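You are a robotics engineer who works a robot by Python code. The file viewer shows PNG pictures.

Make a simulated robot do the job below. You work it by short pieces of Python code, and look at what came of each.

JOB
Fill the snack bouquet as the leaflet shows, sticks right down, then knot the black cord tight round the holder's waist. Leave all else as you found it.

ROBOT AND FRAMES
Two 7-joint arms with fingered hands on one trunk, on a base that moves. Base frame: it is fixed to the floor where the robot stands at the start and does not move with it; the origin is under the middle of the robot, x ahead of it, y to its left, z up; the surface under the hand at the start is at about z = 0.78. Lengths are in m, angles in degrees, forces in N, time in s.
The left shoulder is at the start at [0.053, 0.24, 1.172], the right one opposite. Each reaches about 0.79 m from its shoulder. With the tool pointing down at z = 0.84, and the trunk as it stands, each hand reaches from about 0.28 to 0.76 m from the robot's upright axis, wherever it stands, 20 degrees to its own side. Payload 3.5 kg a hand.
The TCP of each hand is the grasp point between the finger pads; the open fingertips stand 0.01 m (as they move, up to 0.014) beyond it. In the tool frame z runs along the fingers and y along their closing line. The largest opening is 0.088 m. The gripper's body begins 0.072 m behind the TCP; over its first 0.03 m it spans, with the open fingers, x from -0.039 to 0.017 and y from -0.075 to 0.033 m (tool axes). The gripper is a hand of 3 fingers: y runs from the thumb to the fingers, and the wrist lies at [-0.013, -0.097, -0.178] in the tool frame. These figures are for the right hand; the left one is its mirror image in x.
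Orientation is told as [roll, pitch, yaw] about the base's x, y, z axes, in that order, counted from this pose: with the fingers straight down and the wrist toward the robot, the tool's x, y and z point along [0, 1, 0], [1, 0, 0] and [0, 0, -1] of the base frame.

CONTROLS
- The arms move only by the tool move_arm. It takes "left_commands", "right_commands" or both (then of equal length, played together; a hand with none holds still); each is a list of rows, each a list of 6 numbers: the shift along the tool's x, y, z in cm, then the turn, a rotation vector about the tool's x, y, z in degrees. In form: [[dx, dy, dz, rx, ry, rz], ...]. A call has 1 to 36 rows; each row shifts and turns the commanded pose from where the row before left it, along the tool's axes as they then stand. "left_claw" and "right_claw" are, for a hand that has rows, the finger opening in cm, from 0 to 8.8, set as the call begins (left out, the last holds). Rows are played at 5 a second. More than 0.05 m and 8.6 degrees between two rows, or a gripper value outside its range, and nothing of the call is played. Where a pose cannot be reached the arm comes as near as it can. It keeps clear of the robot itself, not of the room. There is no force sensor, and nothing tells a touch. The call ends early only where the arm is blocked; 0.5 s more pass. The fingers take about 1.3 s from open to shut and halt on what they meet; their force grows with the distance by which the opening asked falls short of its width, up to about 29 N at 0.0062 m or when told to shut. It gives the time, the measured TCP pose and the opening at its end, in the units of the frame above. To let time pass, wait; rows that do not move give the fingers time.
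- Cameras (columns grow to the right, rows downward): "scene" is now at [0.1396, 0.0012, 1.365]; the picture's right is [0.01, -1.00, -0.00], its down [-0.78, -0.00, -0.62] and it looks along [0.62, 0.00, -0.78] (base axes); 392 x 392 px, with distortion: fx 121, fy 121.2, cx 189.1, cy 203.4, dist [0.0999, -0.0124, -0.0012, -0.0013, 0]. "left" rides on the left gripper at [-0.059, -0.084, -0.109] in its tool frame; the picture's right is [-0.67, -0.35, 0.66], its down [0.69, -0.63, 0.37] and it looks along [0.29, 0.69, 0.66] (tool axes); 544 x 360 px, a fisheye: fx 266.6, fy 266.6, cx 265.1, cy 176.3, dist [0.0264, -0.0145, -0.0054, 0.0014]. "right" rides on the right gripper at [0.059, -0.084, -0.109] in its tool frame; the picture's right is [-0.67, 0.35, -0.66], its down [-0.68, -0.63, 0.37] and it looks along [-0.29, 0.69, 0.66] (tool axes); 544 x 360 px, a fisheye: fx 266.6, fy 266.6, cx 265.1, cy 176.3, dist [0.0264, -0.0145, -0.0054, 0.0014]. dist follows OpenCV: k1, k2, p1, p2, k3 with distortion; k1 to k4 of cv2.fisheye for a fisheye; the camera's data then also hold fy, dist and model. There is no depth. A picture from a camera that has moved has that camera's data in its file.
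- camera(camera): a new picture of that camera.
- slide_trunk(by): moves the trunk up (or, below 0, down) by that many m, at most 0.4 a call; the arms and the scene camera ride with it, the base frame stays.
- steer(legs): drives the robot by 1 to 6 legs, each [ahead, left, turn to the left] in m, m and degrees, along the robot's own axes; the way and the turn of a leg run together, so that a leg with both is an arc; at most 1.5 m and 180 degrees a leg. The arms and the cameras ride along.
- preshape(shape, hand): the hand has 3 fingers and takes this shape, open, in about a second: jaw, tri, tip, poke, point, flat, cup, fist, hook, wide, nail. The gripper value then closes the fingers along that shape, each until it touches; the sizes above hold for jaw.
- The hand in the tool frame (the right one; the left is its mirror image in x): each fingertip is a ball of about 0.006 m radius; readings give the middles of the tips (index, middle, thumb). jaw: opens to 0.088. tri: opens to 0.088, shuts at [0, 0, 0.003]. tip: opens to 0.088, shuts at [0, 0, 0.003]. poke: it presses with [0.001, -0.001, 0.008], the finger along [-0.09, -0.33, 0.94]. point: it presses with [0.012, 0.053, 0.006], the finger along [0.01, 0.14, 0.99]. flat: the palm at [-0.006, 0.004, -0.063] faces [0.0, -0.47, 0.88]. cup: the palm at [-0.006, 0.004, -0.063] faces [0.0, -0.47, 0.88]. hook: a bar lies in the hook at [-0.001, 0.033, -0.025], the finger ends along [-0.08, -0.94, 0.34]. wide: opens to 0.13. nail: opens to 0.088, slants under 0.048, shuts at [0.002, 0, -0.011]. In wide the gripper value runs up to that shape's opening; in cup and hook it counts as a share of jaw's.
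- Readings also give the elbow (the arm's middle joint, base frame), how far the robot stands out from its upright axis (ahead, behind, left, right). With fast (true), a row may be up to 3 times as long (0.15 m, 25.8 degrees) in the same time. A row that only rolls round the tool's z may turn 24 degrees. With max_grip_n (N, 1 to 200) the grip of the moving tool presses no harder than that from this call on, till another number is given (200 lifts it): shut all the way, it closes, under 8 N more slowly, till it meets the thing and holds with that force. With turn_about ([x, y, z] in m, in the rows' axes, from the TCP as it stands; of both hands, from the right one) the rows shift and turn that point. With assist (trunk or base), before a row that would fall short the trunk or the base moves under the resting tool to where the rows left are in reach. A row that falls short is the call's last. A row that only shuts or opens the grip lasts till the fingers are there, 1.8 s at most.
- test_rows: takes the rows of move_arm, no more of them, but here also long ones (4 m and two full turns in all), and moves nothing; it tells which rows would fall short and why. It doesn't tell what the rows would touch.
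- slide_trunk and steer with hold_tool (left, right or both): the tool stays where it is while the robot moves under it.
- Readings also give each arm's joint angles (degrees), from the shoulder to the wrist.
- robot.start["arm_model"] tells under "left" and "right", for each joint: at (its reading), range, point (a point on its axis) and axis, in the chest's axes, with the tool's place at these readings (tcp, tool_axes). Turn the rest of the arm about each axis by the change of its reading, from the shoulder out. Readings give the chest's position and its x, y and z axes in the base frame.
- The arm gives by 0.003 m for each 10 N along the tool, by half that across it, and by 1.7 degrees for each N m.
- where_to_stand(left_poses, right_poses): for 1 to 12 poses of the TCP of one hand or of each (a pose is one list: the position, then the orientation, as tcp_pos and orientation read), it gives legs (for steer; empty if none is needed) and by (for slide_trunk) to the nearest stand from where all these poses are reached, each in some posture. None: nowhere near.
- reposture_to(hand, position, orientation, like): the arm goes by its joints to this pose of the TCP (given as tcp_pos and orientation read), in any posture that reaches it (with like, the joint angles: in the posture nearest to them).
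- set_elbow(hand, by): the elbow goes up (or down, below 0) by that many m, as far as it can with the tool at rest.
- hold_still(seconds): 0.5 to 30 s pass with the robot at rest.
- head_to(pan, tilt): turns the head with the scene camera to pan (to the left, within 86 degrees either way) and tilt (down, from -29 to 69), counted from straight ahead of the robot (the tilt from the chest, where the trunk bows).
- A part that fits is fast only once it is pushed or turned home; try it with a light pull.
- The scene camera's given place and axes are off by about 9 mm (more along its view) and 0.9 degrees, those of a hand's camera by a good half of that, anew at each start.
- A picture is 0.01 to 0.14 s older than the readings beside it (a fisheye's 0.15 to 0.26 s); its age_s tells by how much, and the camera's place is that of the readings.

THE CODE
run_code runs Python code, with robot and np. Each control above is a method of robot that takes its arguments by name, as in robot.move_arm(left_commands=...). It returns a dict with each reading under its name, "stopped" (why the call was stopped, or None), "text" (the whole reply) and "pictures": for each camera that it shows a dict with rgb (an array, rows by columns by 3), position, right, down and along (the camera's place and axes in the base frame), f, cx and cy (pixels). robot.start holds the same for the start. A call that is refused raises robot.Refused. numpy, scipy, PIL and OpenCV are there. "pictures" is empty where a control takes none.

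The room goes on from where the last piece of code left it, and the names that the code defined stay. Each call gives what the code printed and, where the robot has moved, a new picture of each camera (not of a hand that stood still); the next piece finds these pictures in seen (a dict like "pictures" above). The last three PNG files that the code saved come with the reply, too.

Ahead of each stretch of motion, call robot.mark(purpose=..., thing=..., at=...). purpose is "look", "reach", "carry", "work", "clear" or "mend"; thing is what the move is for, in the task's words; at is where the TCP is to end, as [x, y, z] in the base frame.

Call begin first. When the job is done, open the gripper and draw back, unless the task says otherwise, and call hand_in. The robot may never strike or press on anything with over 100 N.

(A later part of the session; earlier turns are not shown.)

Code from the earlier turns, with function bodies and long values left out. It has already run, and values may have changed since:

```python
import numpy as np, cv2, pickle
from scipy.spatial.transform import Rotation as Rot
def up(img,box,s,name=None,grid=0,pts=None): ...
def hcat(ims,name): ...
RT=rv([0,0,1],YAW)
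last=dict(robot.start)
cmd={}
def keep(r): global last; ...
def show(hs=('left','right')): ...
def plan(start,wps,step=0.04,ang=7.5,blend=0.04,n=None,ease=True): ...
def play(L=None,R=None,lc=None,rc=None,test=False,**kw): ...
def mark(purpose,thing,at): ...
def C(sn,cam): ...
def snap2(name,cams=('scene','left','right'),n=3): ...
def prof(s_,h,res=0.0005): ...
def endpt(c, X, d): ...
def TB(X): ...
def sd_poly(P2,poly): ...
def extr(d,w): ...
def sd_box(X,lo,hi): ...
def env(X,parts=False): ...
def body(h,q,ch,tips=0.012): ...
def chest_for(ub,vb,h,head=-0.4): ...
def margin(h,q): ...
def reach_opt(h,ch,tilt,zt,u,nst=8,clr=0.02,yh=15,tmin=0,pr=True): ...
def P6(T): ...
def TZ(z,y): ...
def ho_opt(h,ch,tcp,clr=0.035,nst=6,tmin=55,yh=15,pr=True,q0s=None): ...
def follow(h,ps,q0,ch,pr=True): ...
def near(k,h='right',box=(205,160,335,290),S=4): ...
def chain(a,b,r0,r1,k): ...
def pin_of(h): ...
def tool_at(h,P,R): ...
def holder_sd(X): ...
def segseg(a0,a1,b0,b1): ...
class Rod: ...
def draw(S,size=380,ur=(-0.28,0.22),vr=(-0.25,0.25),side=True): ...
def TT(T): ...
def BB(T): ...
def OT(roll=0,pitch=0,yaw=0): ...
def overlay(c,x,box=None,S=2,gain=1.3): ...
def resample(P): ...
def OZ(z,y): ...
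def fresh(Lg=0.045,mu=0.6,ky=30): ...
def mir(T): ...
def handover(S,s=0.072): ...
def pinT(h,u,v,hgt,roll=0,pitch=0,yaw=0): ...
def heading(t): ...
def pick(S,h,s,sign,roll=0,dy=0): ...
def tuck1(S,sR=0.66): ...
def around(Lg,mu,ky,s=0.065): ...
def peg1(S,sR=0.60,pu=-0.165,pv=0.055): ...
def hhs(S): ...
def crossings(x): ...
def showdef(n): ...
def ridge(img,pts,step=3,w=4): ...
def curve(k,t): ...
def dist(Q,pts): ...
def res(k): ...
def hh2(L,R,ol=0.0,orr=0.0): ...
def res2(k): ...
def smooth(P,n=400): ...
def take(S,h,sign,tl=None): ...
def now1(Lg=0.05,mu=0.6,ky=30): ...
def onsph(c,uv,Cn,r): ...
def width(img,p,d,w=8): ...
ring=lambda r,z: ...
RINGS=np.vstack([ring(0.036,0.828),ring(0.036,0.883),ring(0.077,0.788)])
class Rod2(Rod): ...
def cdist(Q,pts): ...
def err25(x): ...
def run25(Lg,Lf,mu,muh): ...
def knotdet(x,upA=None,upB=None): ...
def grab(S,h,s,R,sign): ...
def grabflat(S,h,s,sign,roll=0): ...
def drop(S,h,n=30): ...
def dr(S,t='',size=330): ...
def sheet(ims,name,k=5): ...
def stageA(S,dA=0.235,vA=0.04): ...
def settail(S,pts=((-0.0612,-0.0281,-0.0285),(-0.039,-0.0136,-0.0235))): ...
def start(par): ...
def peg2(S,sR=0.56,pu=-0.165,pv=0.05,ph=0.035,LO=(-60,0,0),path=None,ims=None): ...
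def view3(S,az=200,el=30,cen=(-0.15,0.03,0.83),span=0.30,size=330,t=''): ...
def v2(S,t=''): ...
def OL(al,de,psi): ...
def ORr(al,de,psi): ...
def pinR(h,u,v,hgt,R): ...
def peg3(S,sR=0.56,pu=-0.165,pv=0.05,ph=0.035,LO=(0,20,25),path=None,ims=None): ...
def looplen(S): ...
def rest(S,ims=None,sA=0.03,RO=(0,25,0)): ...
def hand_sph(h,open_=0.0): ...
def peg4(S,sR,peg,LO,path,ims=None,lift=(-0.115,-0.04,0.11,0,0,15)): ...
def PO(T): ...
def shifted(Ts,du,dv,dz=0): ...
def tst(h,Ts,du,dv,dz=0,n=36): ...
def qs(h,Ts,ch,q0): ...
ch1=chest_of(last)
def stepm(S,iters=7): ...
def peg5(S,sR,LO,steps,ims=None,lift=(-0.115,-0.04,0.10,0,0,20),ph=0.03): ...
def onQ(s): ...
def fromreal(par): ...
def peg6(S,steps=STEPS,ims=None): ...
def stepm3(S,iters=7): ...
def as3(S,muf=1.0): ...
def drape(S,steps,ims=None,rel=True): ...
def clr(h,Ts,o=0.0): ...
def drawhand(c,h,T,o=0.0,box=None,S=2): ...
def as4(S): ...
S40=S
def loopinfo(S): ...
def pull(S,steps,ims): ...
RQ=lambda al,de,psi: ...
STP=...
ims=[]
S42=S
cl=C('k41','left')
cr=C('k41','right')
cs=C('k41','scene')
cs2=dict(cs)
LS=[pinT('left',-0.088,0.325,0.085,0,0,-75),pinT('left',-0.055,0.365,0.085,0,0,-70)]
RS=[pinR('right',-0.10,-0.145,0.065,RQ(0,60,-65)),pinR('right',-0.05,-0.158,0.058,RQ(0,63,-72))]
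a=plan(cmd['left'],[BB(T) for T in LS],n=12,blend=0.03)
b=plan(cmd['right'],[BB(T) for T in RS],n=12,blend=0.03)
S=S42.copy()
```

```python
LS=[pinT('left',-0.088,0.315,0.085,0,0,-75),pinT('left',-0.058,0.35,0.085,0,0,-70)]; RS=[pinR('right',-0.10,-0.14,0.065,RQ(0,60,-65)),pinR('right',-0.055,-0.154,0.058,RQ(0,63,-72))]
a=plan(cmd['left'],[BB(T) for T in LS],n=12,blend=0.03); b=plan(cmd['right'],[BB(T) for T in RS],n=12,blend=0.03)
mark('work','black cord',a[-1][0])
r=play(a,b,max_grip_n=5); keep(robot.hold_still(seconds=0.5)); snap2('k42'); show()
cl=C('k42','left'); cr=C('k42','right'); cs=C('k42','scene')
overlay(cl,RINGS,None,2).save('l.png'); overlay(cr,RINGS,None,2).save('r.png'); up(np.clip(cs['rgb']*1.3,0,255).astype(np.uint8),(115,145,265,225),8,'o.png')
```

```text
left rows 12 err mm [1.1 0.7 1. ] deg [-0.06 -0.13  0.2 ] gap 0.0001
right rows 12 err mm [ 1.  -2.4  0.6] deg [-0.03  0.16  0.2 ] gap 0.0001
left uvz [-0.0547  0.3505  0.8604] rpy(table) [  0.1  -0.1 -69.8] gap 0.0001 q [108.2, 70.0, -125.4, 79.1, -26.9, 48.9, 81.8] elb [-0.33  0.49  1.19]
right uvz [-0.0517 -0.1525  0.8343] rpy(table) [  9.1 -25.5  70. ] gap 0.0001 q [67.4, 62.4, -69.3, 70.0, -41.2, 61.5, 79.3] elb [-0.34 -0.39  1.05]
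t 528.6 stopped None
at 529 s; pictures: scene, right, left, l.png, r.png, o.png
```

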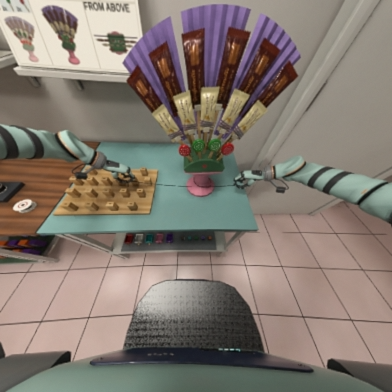

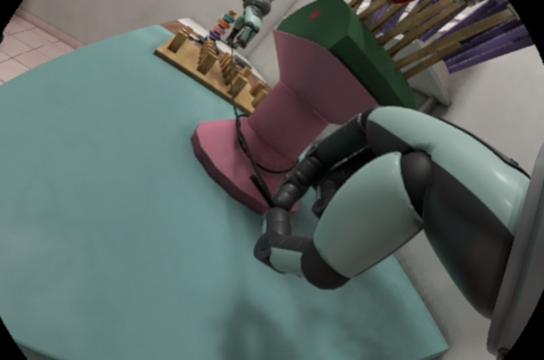

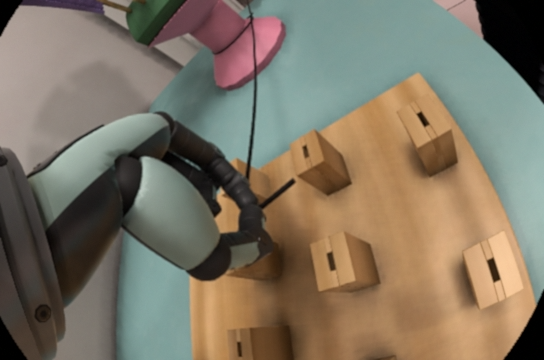

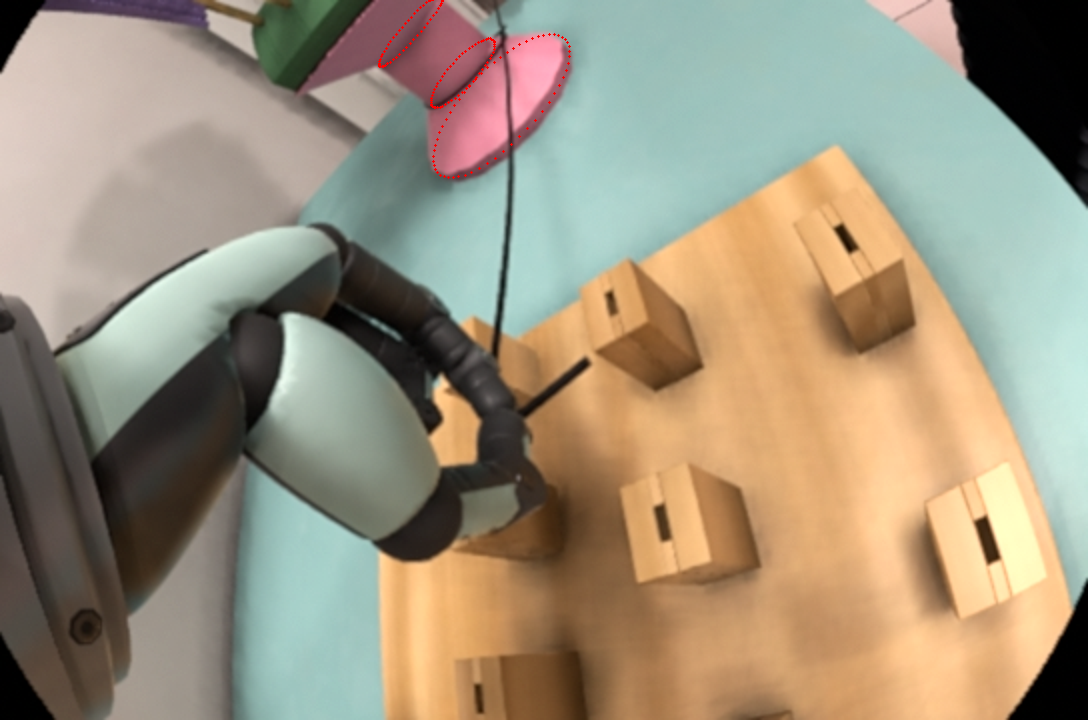

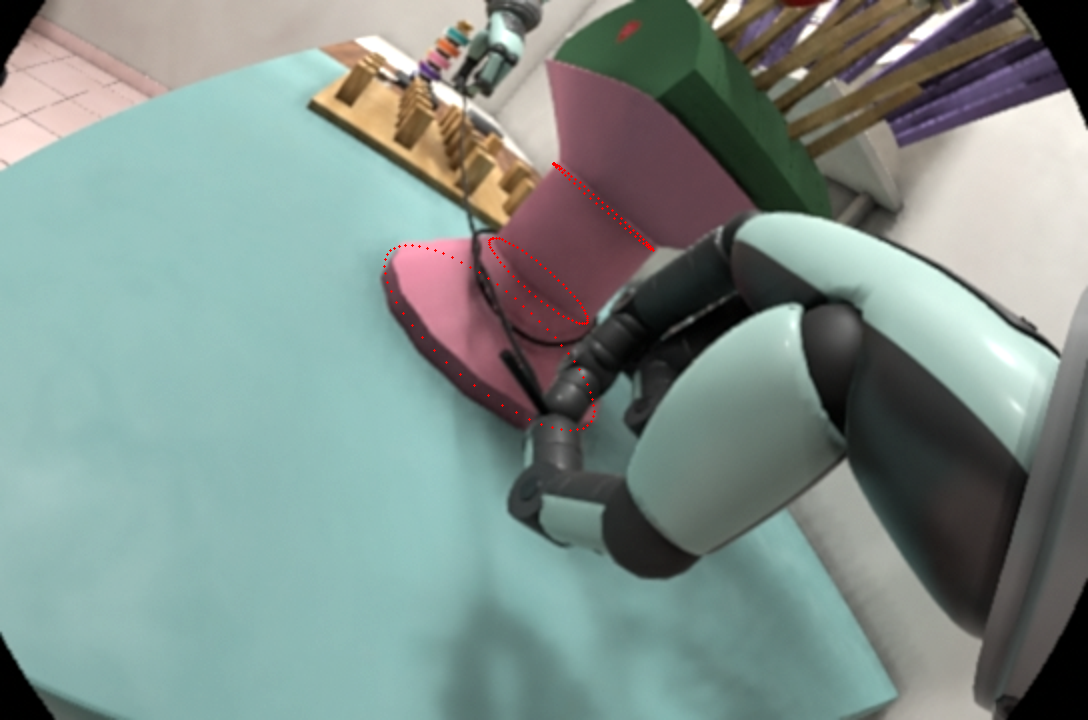

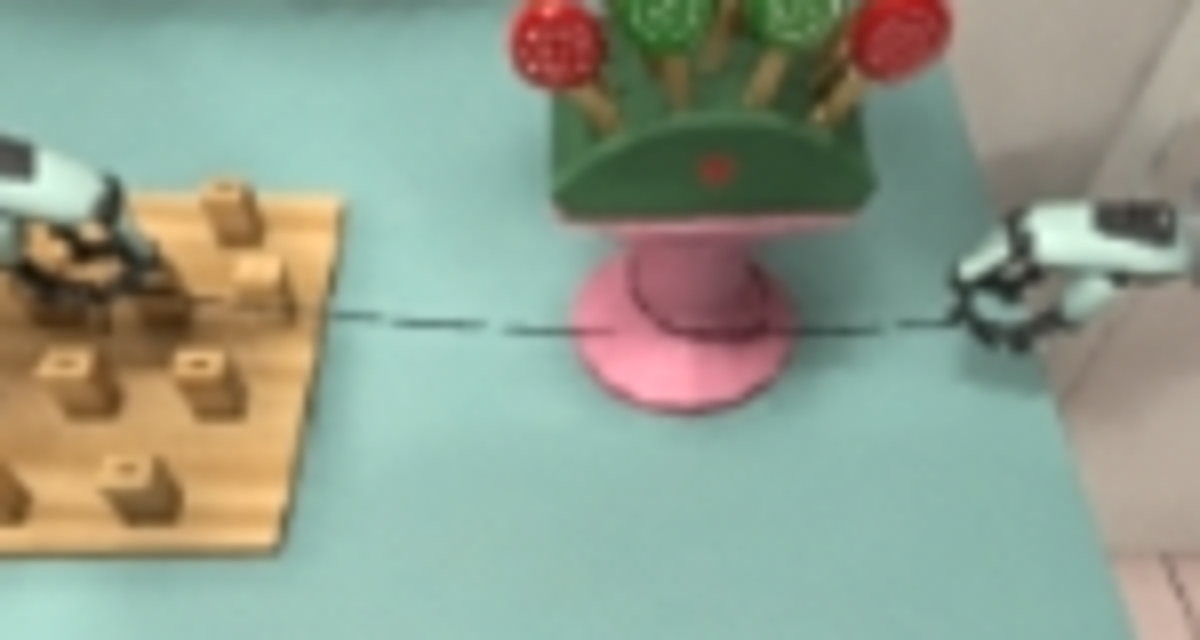

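```python
LT=pinT('left',-0.044,0.374,0.08,0,0,-70); RTg=pinR('right',-0.044,-0.159,0.049,RQ(0,63,-72))
a=plan(cmd['left'],[BB(LT)],n=7); b=plan(cmd['right'],[BB(RTg)],n=7); print(clr('left',[LT]),clr('right',[RTg]))
mark('work','black cord',a[-1][0])
r=play(a,b,max_grip_n=5); keep(robot.hold_still(seconds=0.5)); snap2('k43'); show()
def look(k):
    cl=C(k,'left'); cr=C(k,'right')
    hcat([up(np.clip(cr['rgb']*1.7,0,255).astype(np.uint8),(180,40,340,230),5.5),up(np.clip(cl['rgb']*1.3,0,255).astype(np.uint8),(160,0,320,230),4.5)],'o.png'); return cl,cr
cl,cr=look('k43'); hcat([overlay(cr,RINGS,(180,40,340,230),4),overlay(cl,RINGS,(160,0,320,120),4)],'r.png')
```

```text
(0.0302, 0, 'rack', 23) (0.0382, 0, 'table', 10)
left rows 7 err mm [-0.4  1.  -0.4] deg [-0.06 -0.13  0.2 ] gap 0.0001
right rows 7 err mm [ 2.5 -0.8 -1.3] deg [-0.03  0.16  0.1 ] gap 0.0001
left uvz [-0.0422  0.3746  0.8543] rpy(table) [  0.1  -0.1 -69.8] gap 0.0001 q [104.5, 68.5, -123.6, 70.9, -26.8, 55.0, 76.4] elb [-0.32  0.49  1.17]
right uvz [-0.0394 -0.1559  0.8235] rpy(table) [  9.1 -25.5  70. ] gap 0.0001 q [67.8, 59.4, -69.6, 63.8, -41.8, 64.8, 76.2] elb [-0.33 -0.38  1.04]
t 531.0 stopped None
at 531 s; pictures: scene, right, left, o.png, r.png
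```

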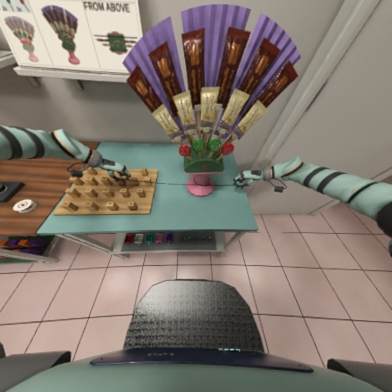

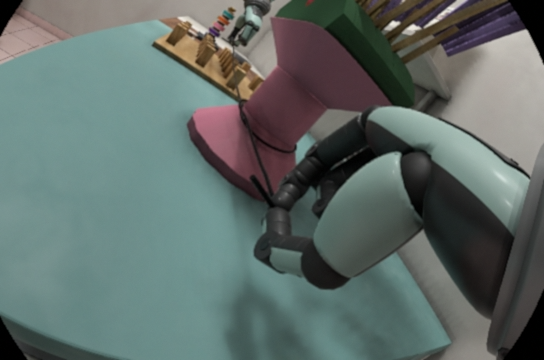

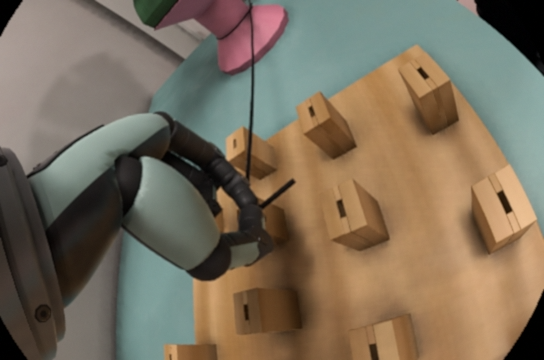

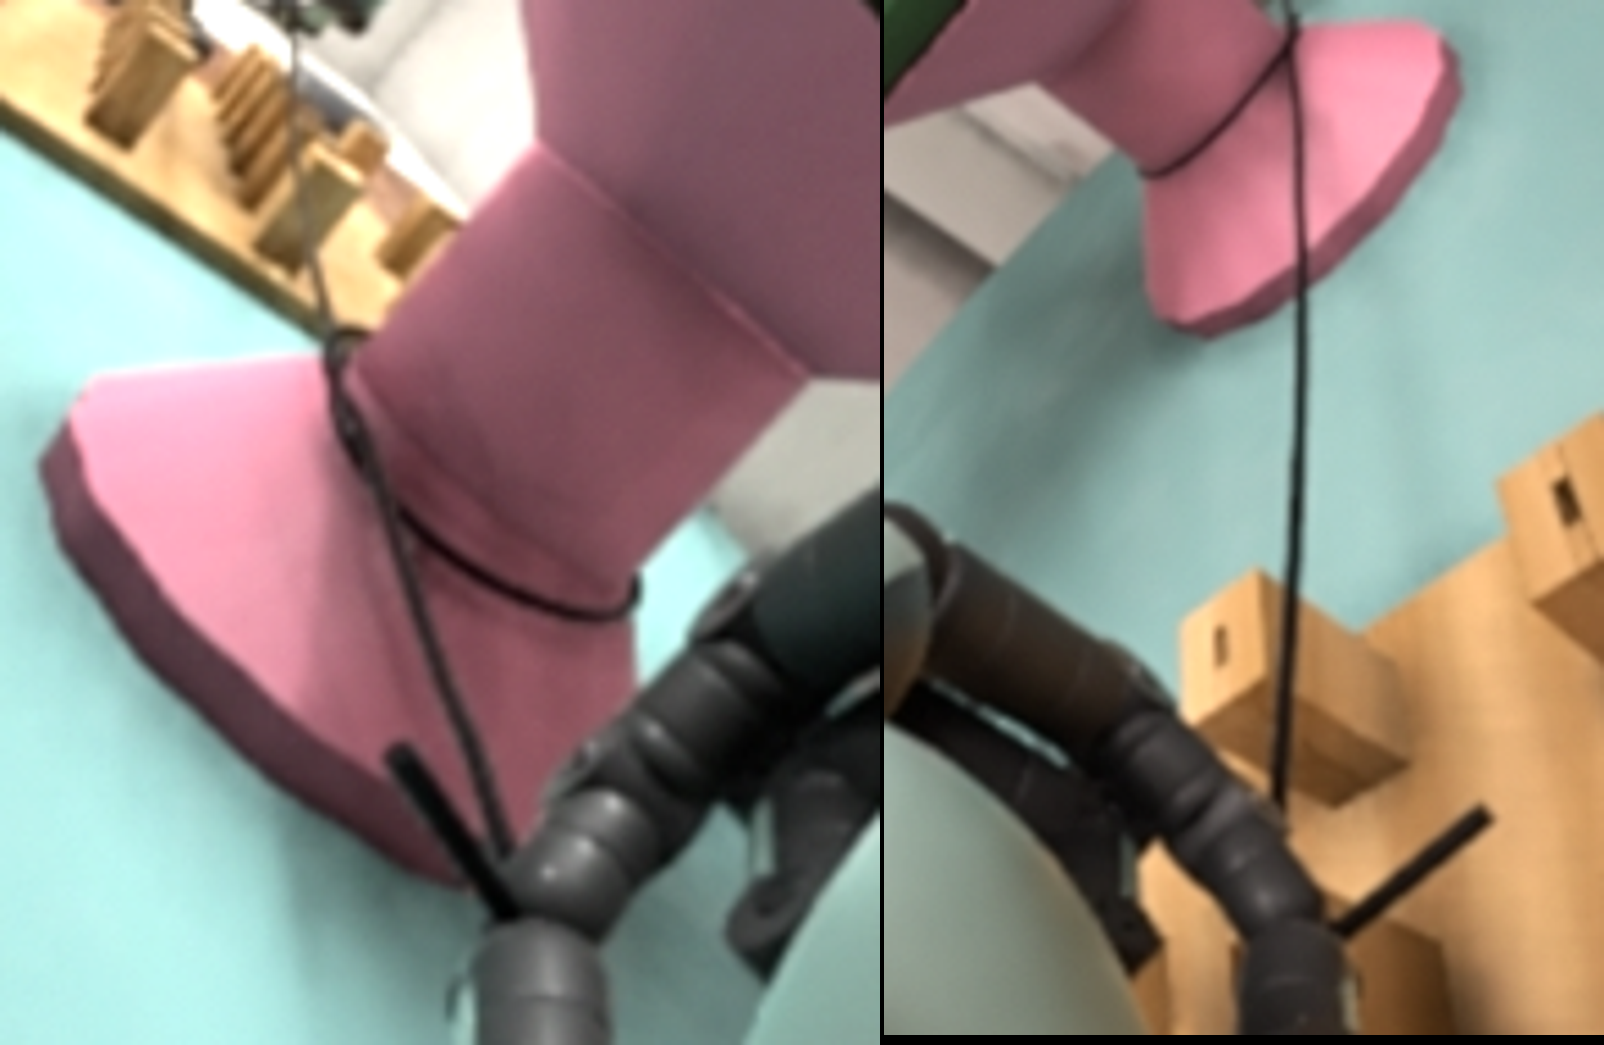

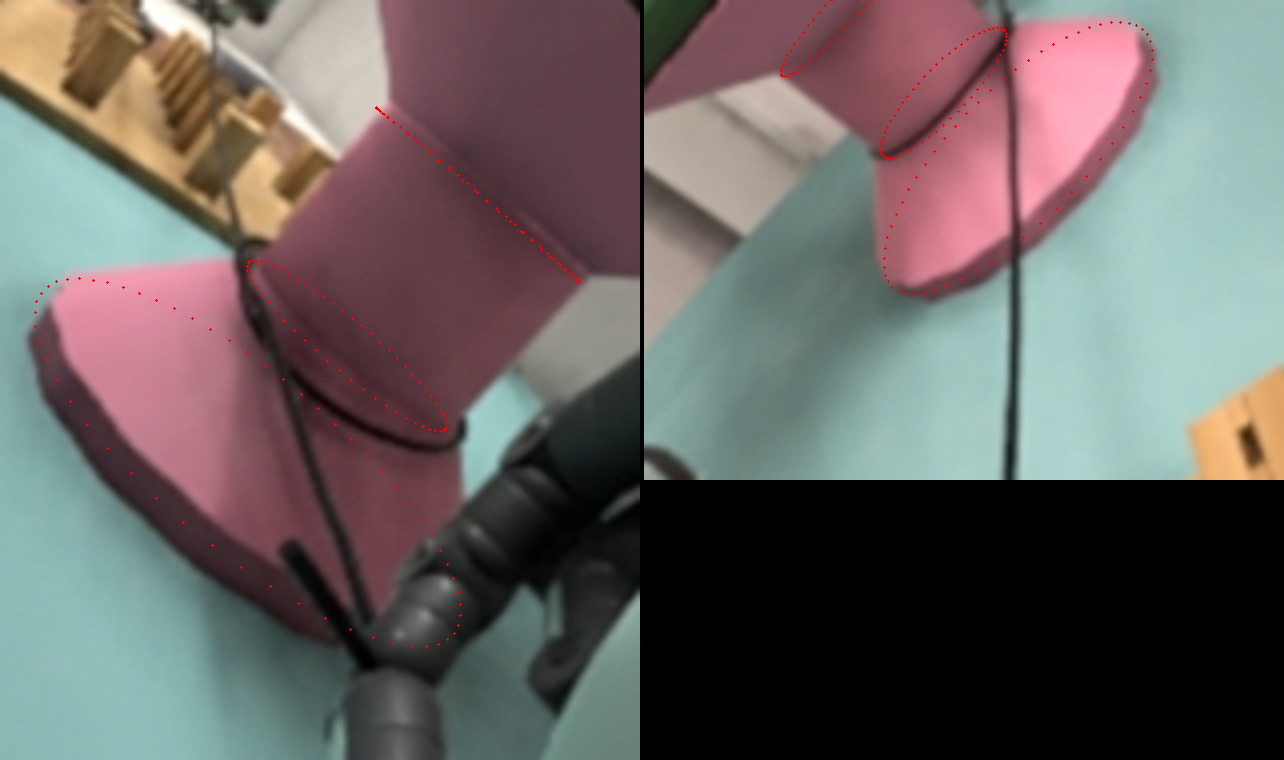

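```python
LT=pinT('left',-0.04,0.384,0.08,0,0,-70); RTg=pinR('right',-0.043,-0.163,0.051,RQ(0,63,-72))
a=plan(cmd['left'],[BB(LT)],n=5); b=plan(cmd['right'],[BB(RTg)],n=5)
mark('work','black cord',a[-1][0])
r=play(a,b,max_grip_n=5); keep(robot.hold_still(seconds=0.5)); snap2('k44'); show()
cl,cr=look('k44'); hcat([overlay(cr,RINGS,(180,40,340,230),4),overlay(cl,RINGS,(160,0,320,120),4)],'r.png')
```

```text
left rows 5 err mm [1.8 0.4 0.2] deg [-0.06 -0.13  0.2 ] gap 0.0001
right rows 5 err mm [ 0.7 -0.8 -0.5] deg [-0.03  0.16  0.1 ] gap 0.0001
left uvz [-0.0361  0.3843  0.855 ] rpy(table) [  0.1  -0.1 -69.8] gap 0.0001 q [103.4, 68.1, -123.1, 67.9, -27.0, 57.6, 74.3] elb [-0.32  0.49  1.17]
right uvz [-0.0402 -0.1598  0.8263] rpy(table) [  9.1 -25.5  70. ] gap 0.0001 q [67.9, 59.5, -69.6, 63.3, -41.8, 65.6, 75.8] elb [-0.33 -0.38  1.03]
t 532.8 stopped None
at 533 s; pictures: scene, right, left, o.png, r.png
```

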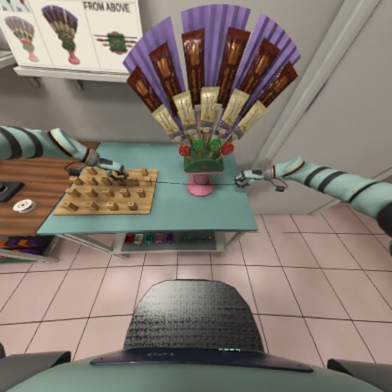

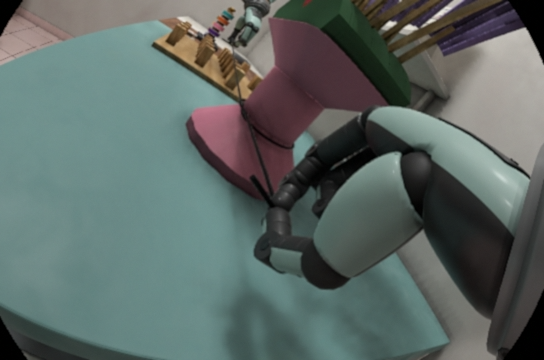

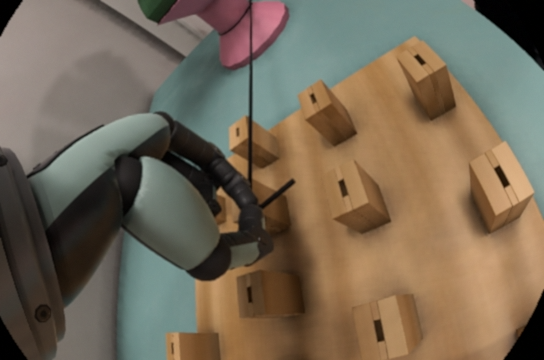

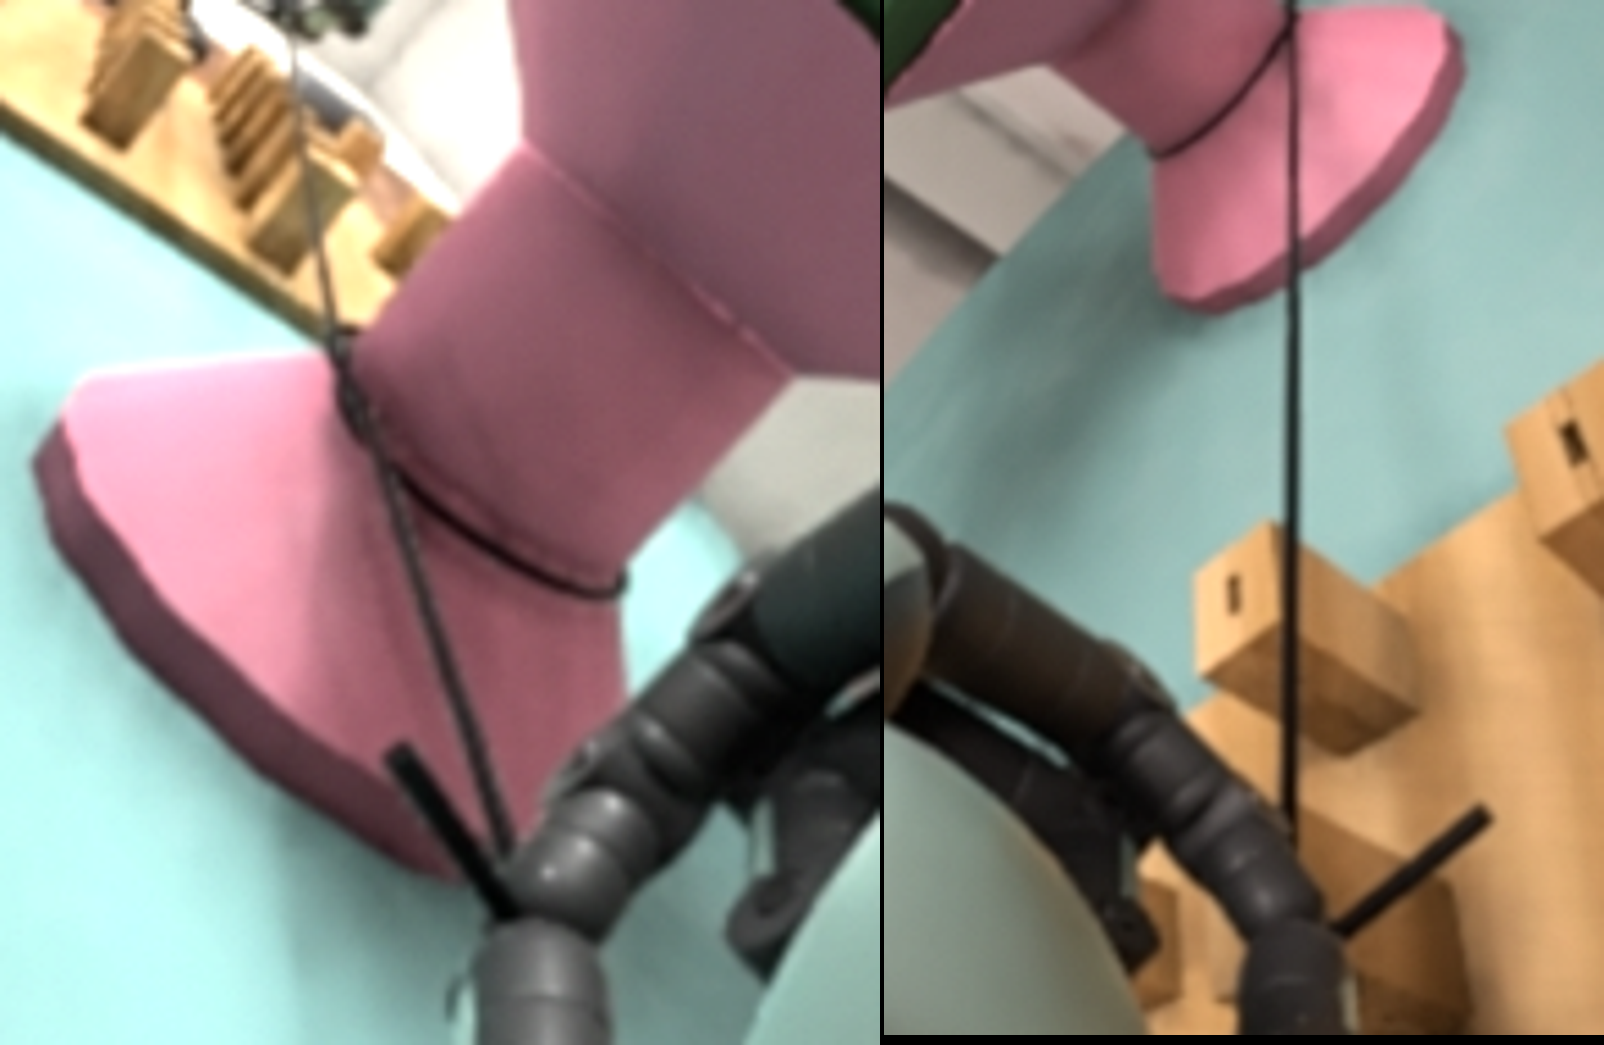

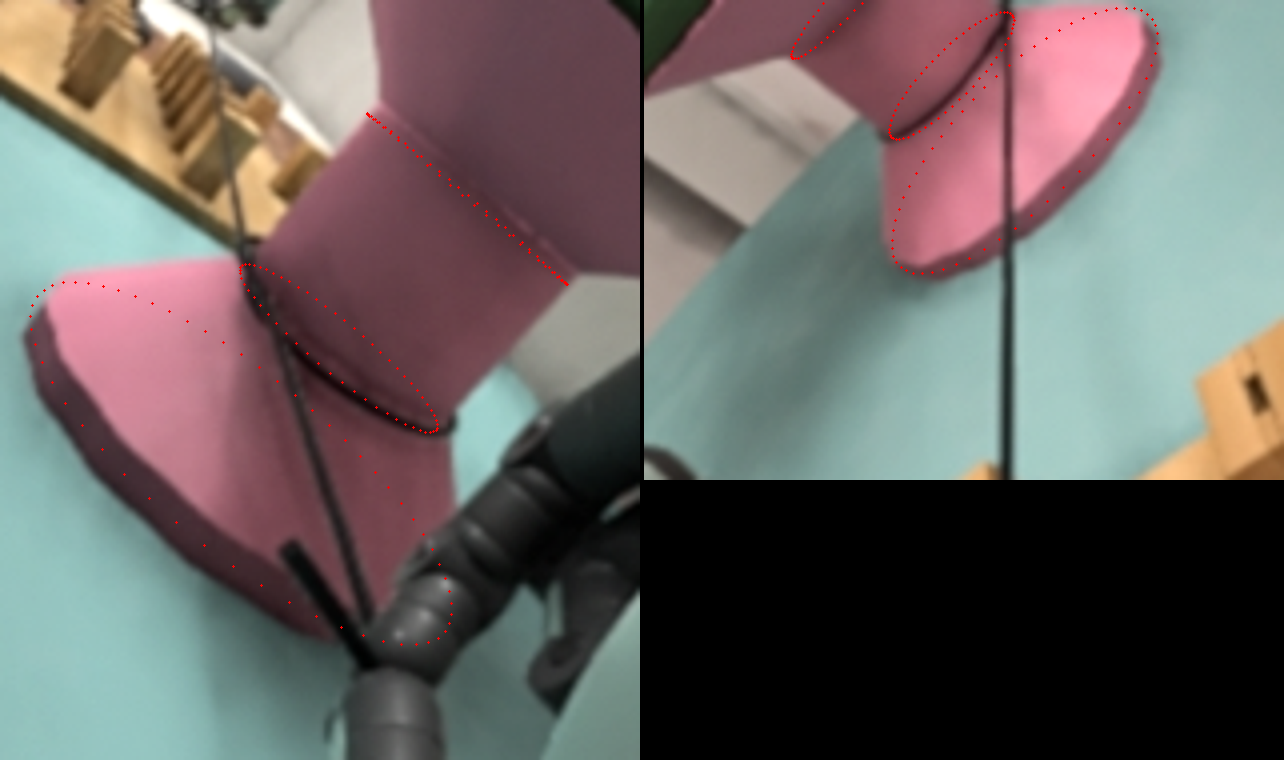

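```python
LT=pinT('left',-0.04,0.388,0.08,0,0,-70); RTg=pinR('right',-0.043,-0.165,0.052,RQ(0,63,-72))
a=plan(cmd['left'],[BB(LT)],n=4); b=plan(cmd['right'],[BB(RTg)],n=4)
mark('work','black cord',a[-1][0])
r=play(a,b,max_grip_n=5); keep(robot.hold_still(seconds=0.5)); snap2('k45'); show(); print(last['left_fingertips'],last['right_fingertips'])
cl,cr=look('k45'); hcat([overlay(cr,RINGS,(180,40,340,230),4),overlay(cl,RINGS,(160,0,320,120),4)],'r.png')
```

```text
left rows 4 err mm [-0.6  1.5  0.8] deg [-0.06 -0.13  0.2 ] gap 0.0001
right rows 4 err mm [ 1.5 -2.  -1.8] deg [-0.03  0.16  0.1 ] gap 0.0001
left uvz [-0.0383  0.3892  0.8553] rpy(table) [  0.1  -0.1 -69.8] gap 0.0001 q [103.4, 68.6, -123.1, 68.0, -27.2, 58.0, 74.0] elb [-0.32  0.49  1.17]
right uvz [-0.0392 -0.163   0.8258] rpy(table) [  9.1 -25.5  70. ] gap 0.0001 q [68.0, 59.7, -69.6, 63.0, -41.9, 66.1, 75.6] elb [-0.33 -0.38  1.04]
t 534.7 stopped None
[[-0.0026, 0.0035, -0.0111], [0.0071, -0.0021, -0.0485], [-0.0022, -0.0067, -0.0123]] [[0.004, 0.0024, -0.0106], [-0.0063, -0.0019, -0.0477], [0.0011, -0.0075, -0.0111]]
at 535 s; pictures: scene, left, o.png, r.png
```

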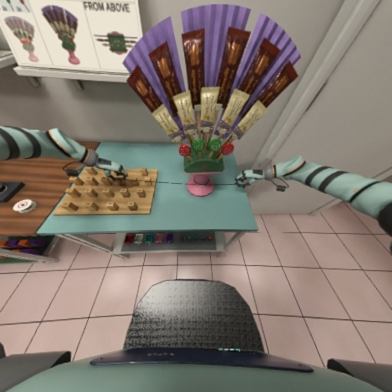

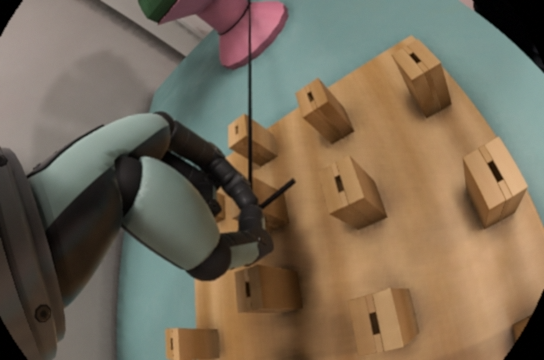

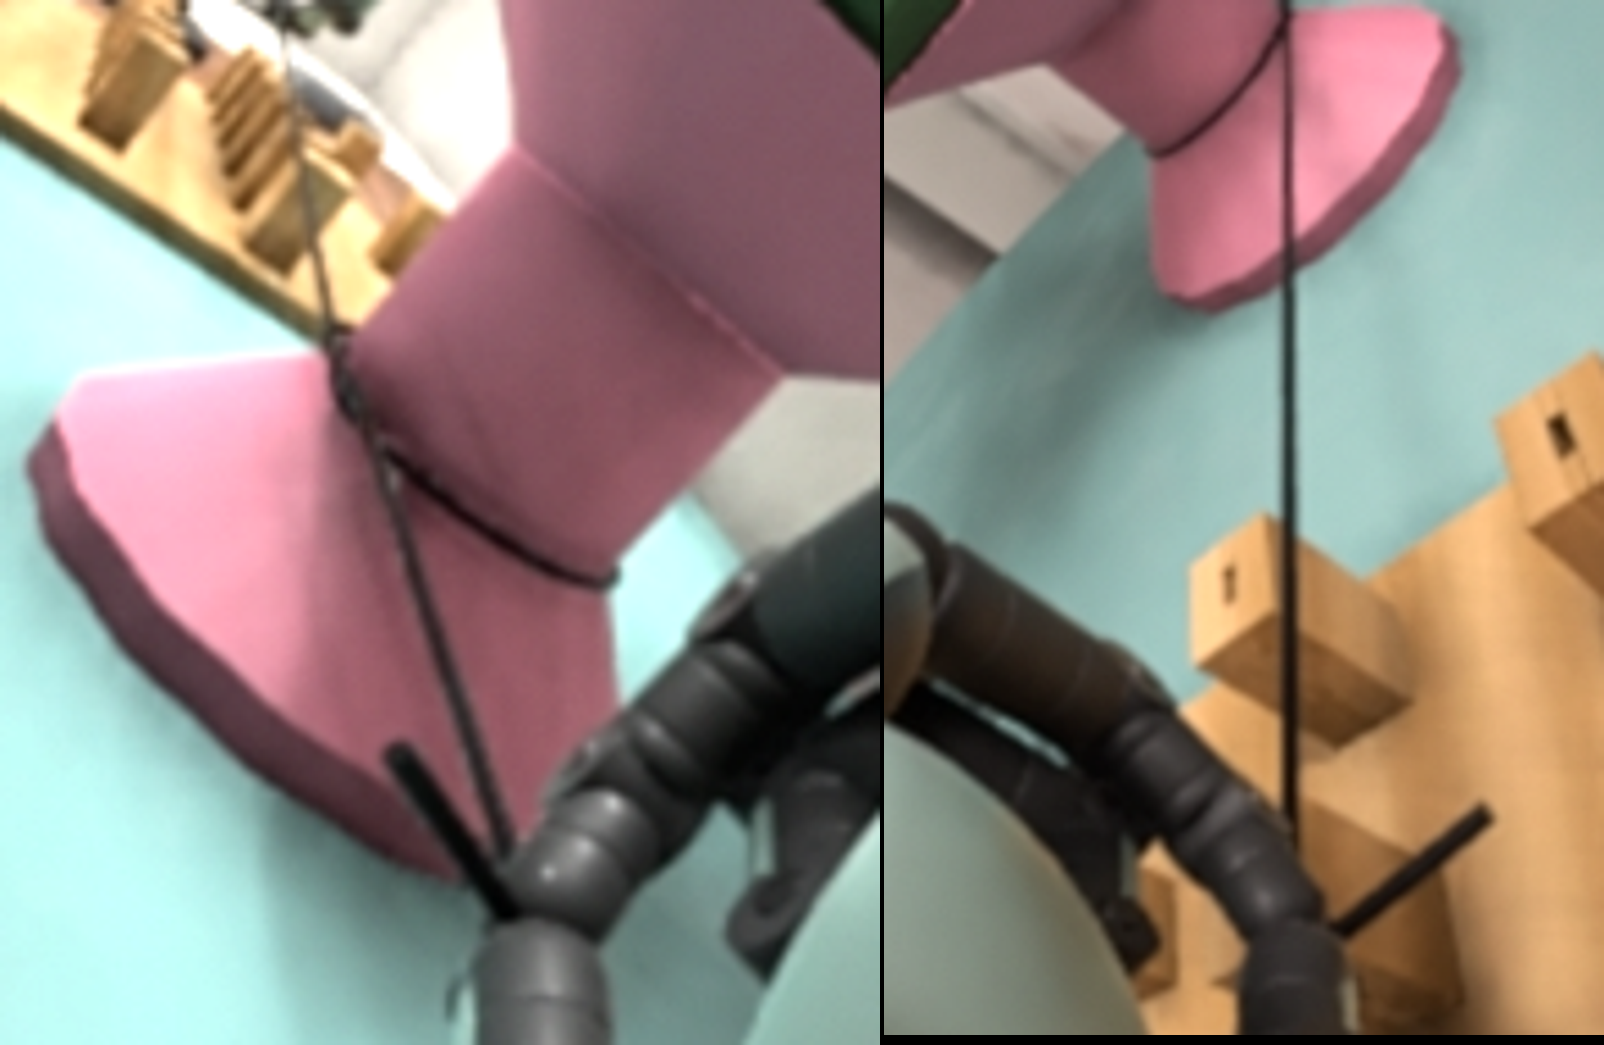

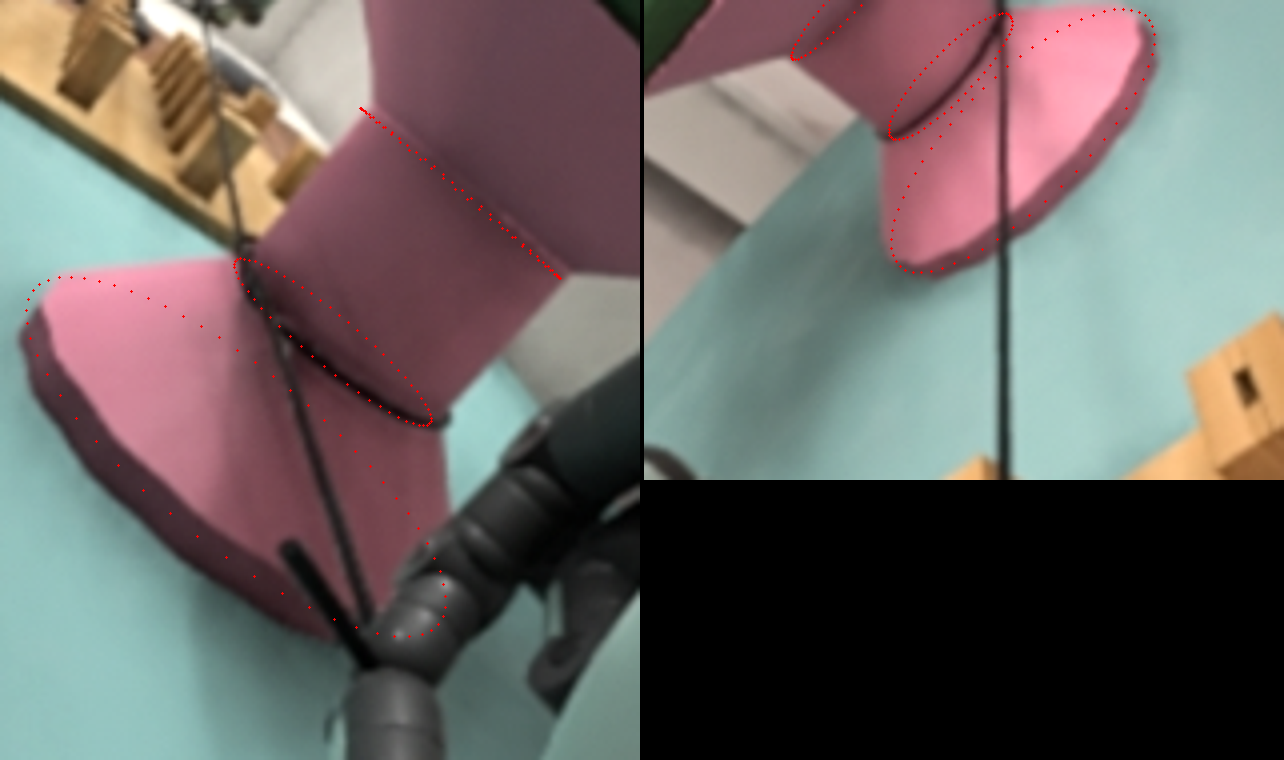

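```python
LT=pinT('left',-0.04,0.392,0.08,0,0,-70); RTg=pinR('right',-0.043,-0.168,0.053,RQ(0,63,-72))
a=plan(cmd['left'],[BB(LT)],n=4); b=plan(cmd['right'],[BB(RTg)],n=4)
mark('work','black cord',a[-1][0])
r=play(a,b,max_grip_n=5); keep(robot.hold_still(seconds=0.5)); snap2('k46'); show(); print(last['left_fingertips'],last['right_fingertips'])
cl,cr=look('k46'); hcat([overlay(cr,RINGS,(180,40,340,230),4),overlay(cl,RINGS,(160,0,320,120),4)],'r.png')
```

```text
left rows 4 err mm [1.4 1.2 0.2] deg [-0.06 -0.13  0.2 ] gap 0.0001
right rows 4 err mm [ 1.2 -0.7 -1.1] deg [-0.03  0.16  0.2 ] gap 0.0001
left uvz [-0.0363  0.3929  0.8549] rpy(table) [  0.1  -0.1 -69.8] gap 0.0001 q [103.0, 68.5, -122.9, 67.1, -27.2, 58.7, 73.2] elb [-0.32  0.49  1.17]
right uvz [-0.0396 -0.1648  0.8277] rpy(table) [  9.1 -25.5  70.1] gap 0.0001 q [68.0, 59.9, -69.6, 63.0, -41.9, 66.4, 75.4] elb [-0.33 -0.38  1.04]
t 536.4 stopped None
[[-0.0026, 0.0035, -0.0111], [0.0071, -0.0021, -0.0485], [-0.0013, -0.0065, -0.0121]] [[0.004, 0.0024, -0.0106], [-0.0063, -0.0019, -0.0477], [0.0011, -0.0075, -0.0111]]
at 536 s; pictures: scene, left, o.png, r.png
```

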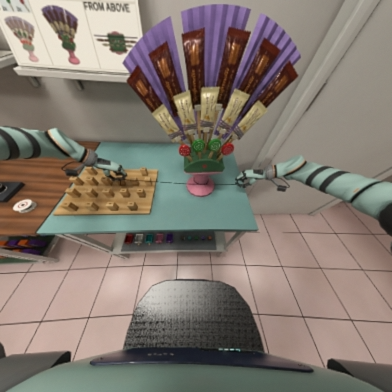

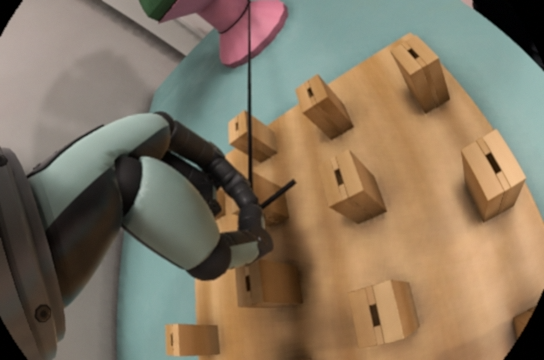

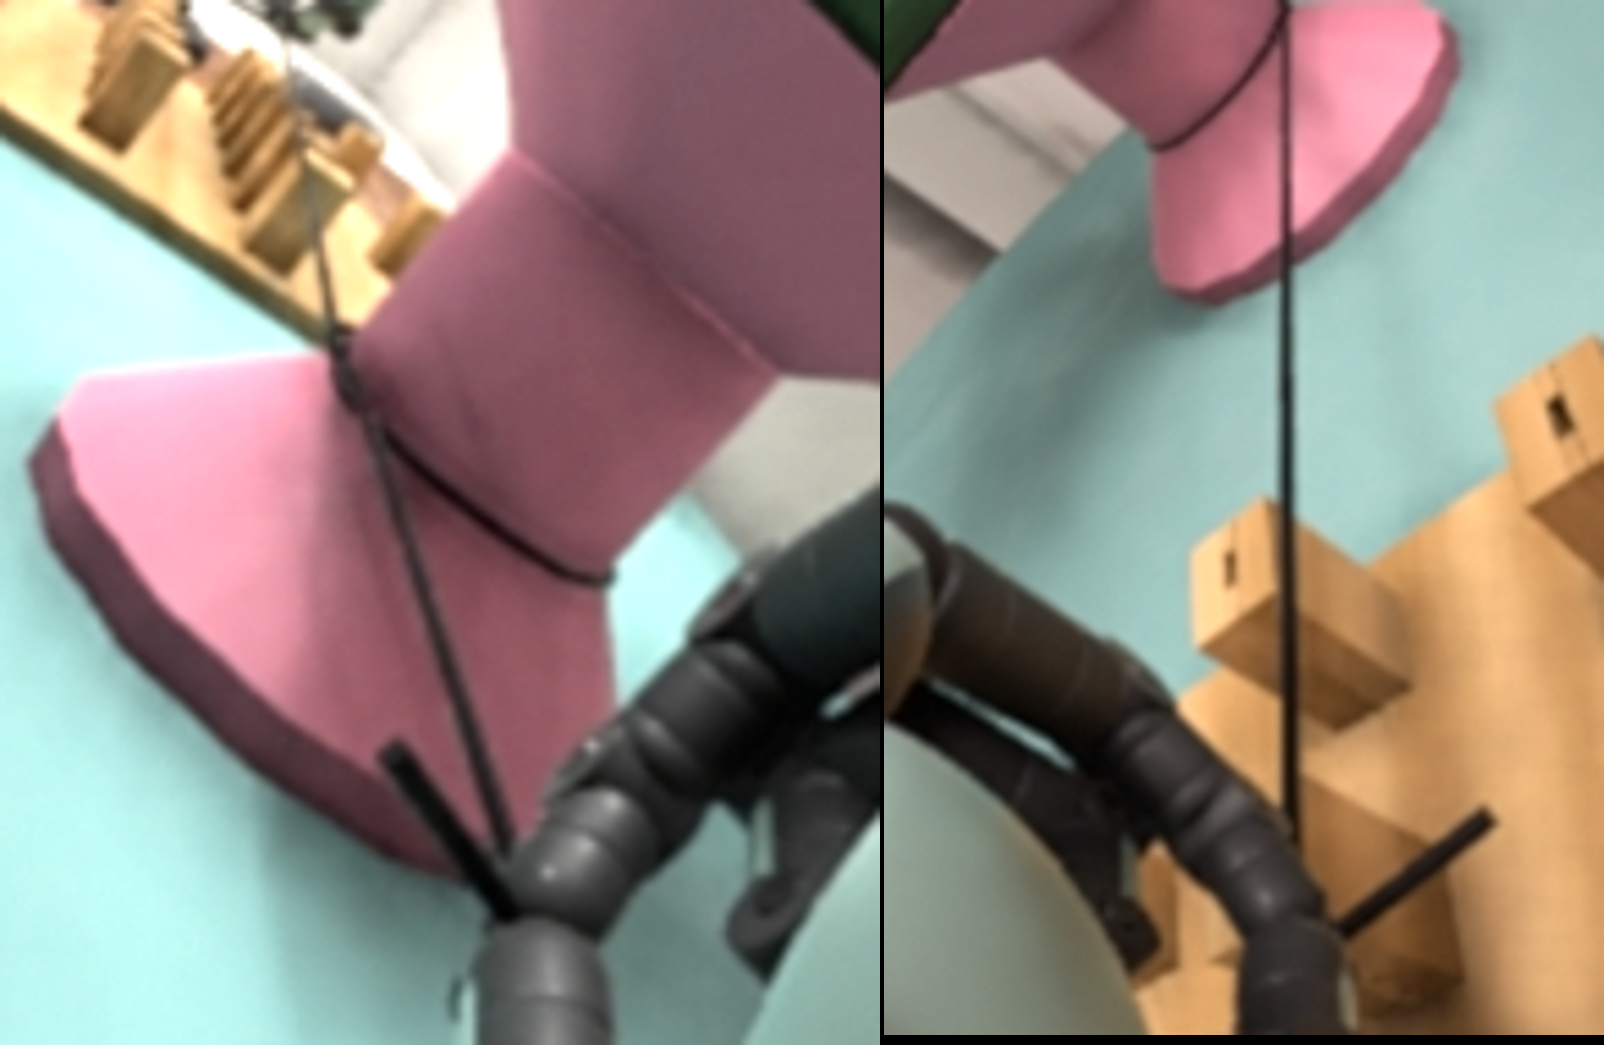

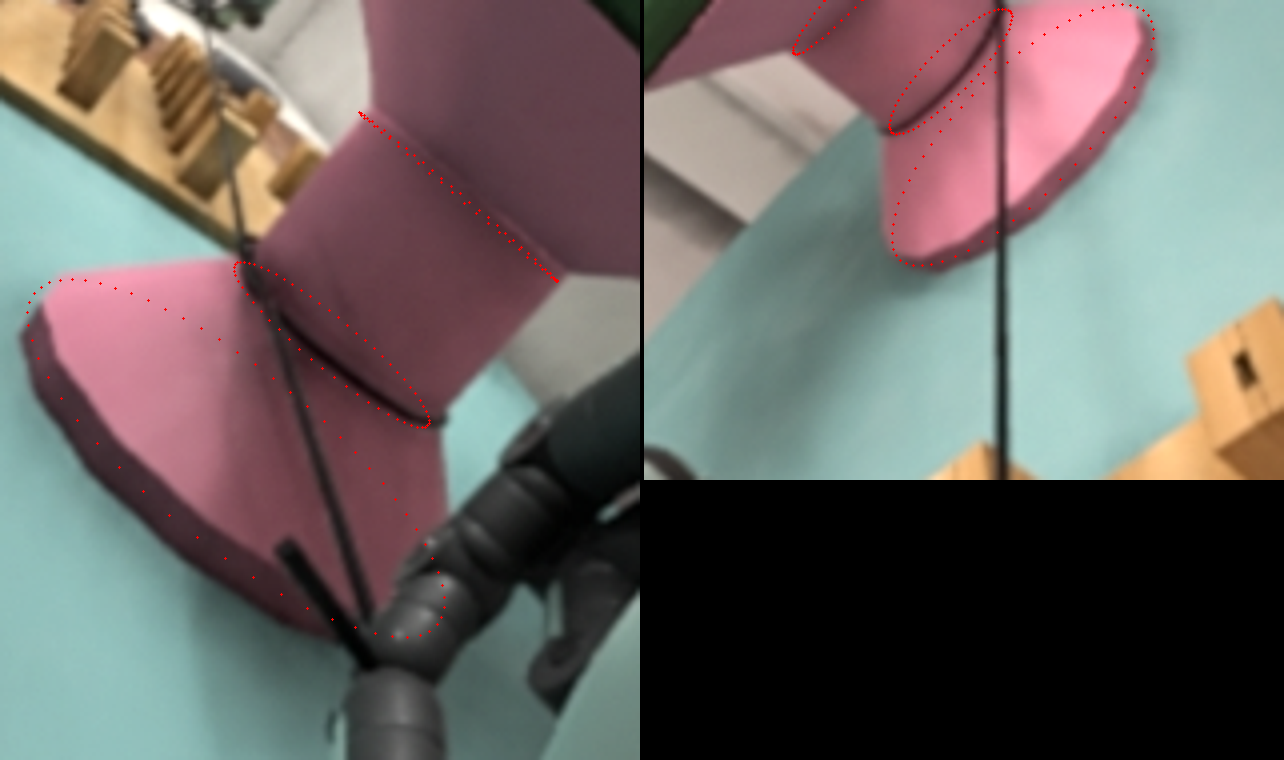

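```python
LT=pinT('left',-0.045,0.374,0.076,0,0,-70); RTg=pinR('right',-0.044,-0.156,0.036,RQ(0,66,-74))
a=plan(cmd['left'],[BB(LT)],n=8); b=plan(cmd['right'],[BB(RTg)],n=8); print(clr('left',[LT]),clr('right',[RTg]))
mark('carry','black cord',a[-1][0])
r=play(a,b,max_grip_n=5); keep(robot.hold_still(seconds=1.0)); snap2('k47'); show()
cl,cr=look('k47'); hcat([overlay(cr,RINGS,(180,30,340,220),4),overlay(cl,RINGS,(160,0,320,120),4)],'r.png')
```

```text
(0.0262, 0, 'rack', 23) (0.0264, 0, 'table', 10)
left rows 8 err mm [0.7 0.8 1.3] deg [-0.06 -0.13  0.2 ] gap 0.0001
right rows 8 err mm [ 0.6 -1.2 -1.2] deg [ 0.26  0.21 -0.05] gap 0.0001
left uvz [-0.0421  0.3746  0.8519] rpy(table) [  0.1  -0.1 -69.8] gap 0.0001 q [104.0, 68.7, -123.2, 71.3, -27.0, 54.6, 76.4] elb [-0.32  0.49  1.17]
right uvz [-0.0411 -0.1536  0.8104] rpy(table) [  7.3 -23.2  72.4] gap 0.0001 q [68.4, 58.2, -71.0, 63.2, -43.9, 64.3, 75.6] elb [-0.32 -0.37  1.03]
t 539.4 stopped None
at 539 s; pictures: scene, right, left, o.png, r.png
```

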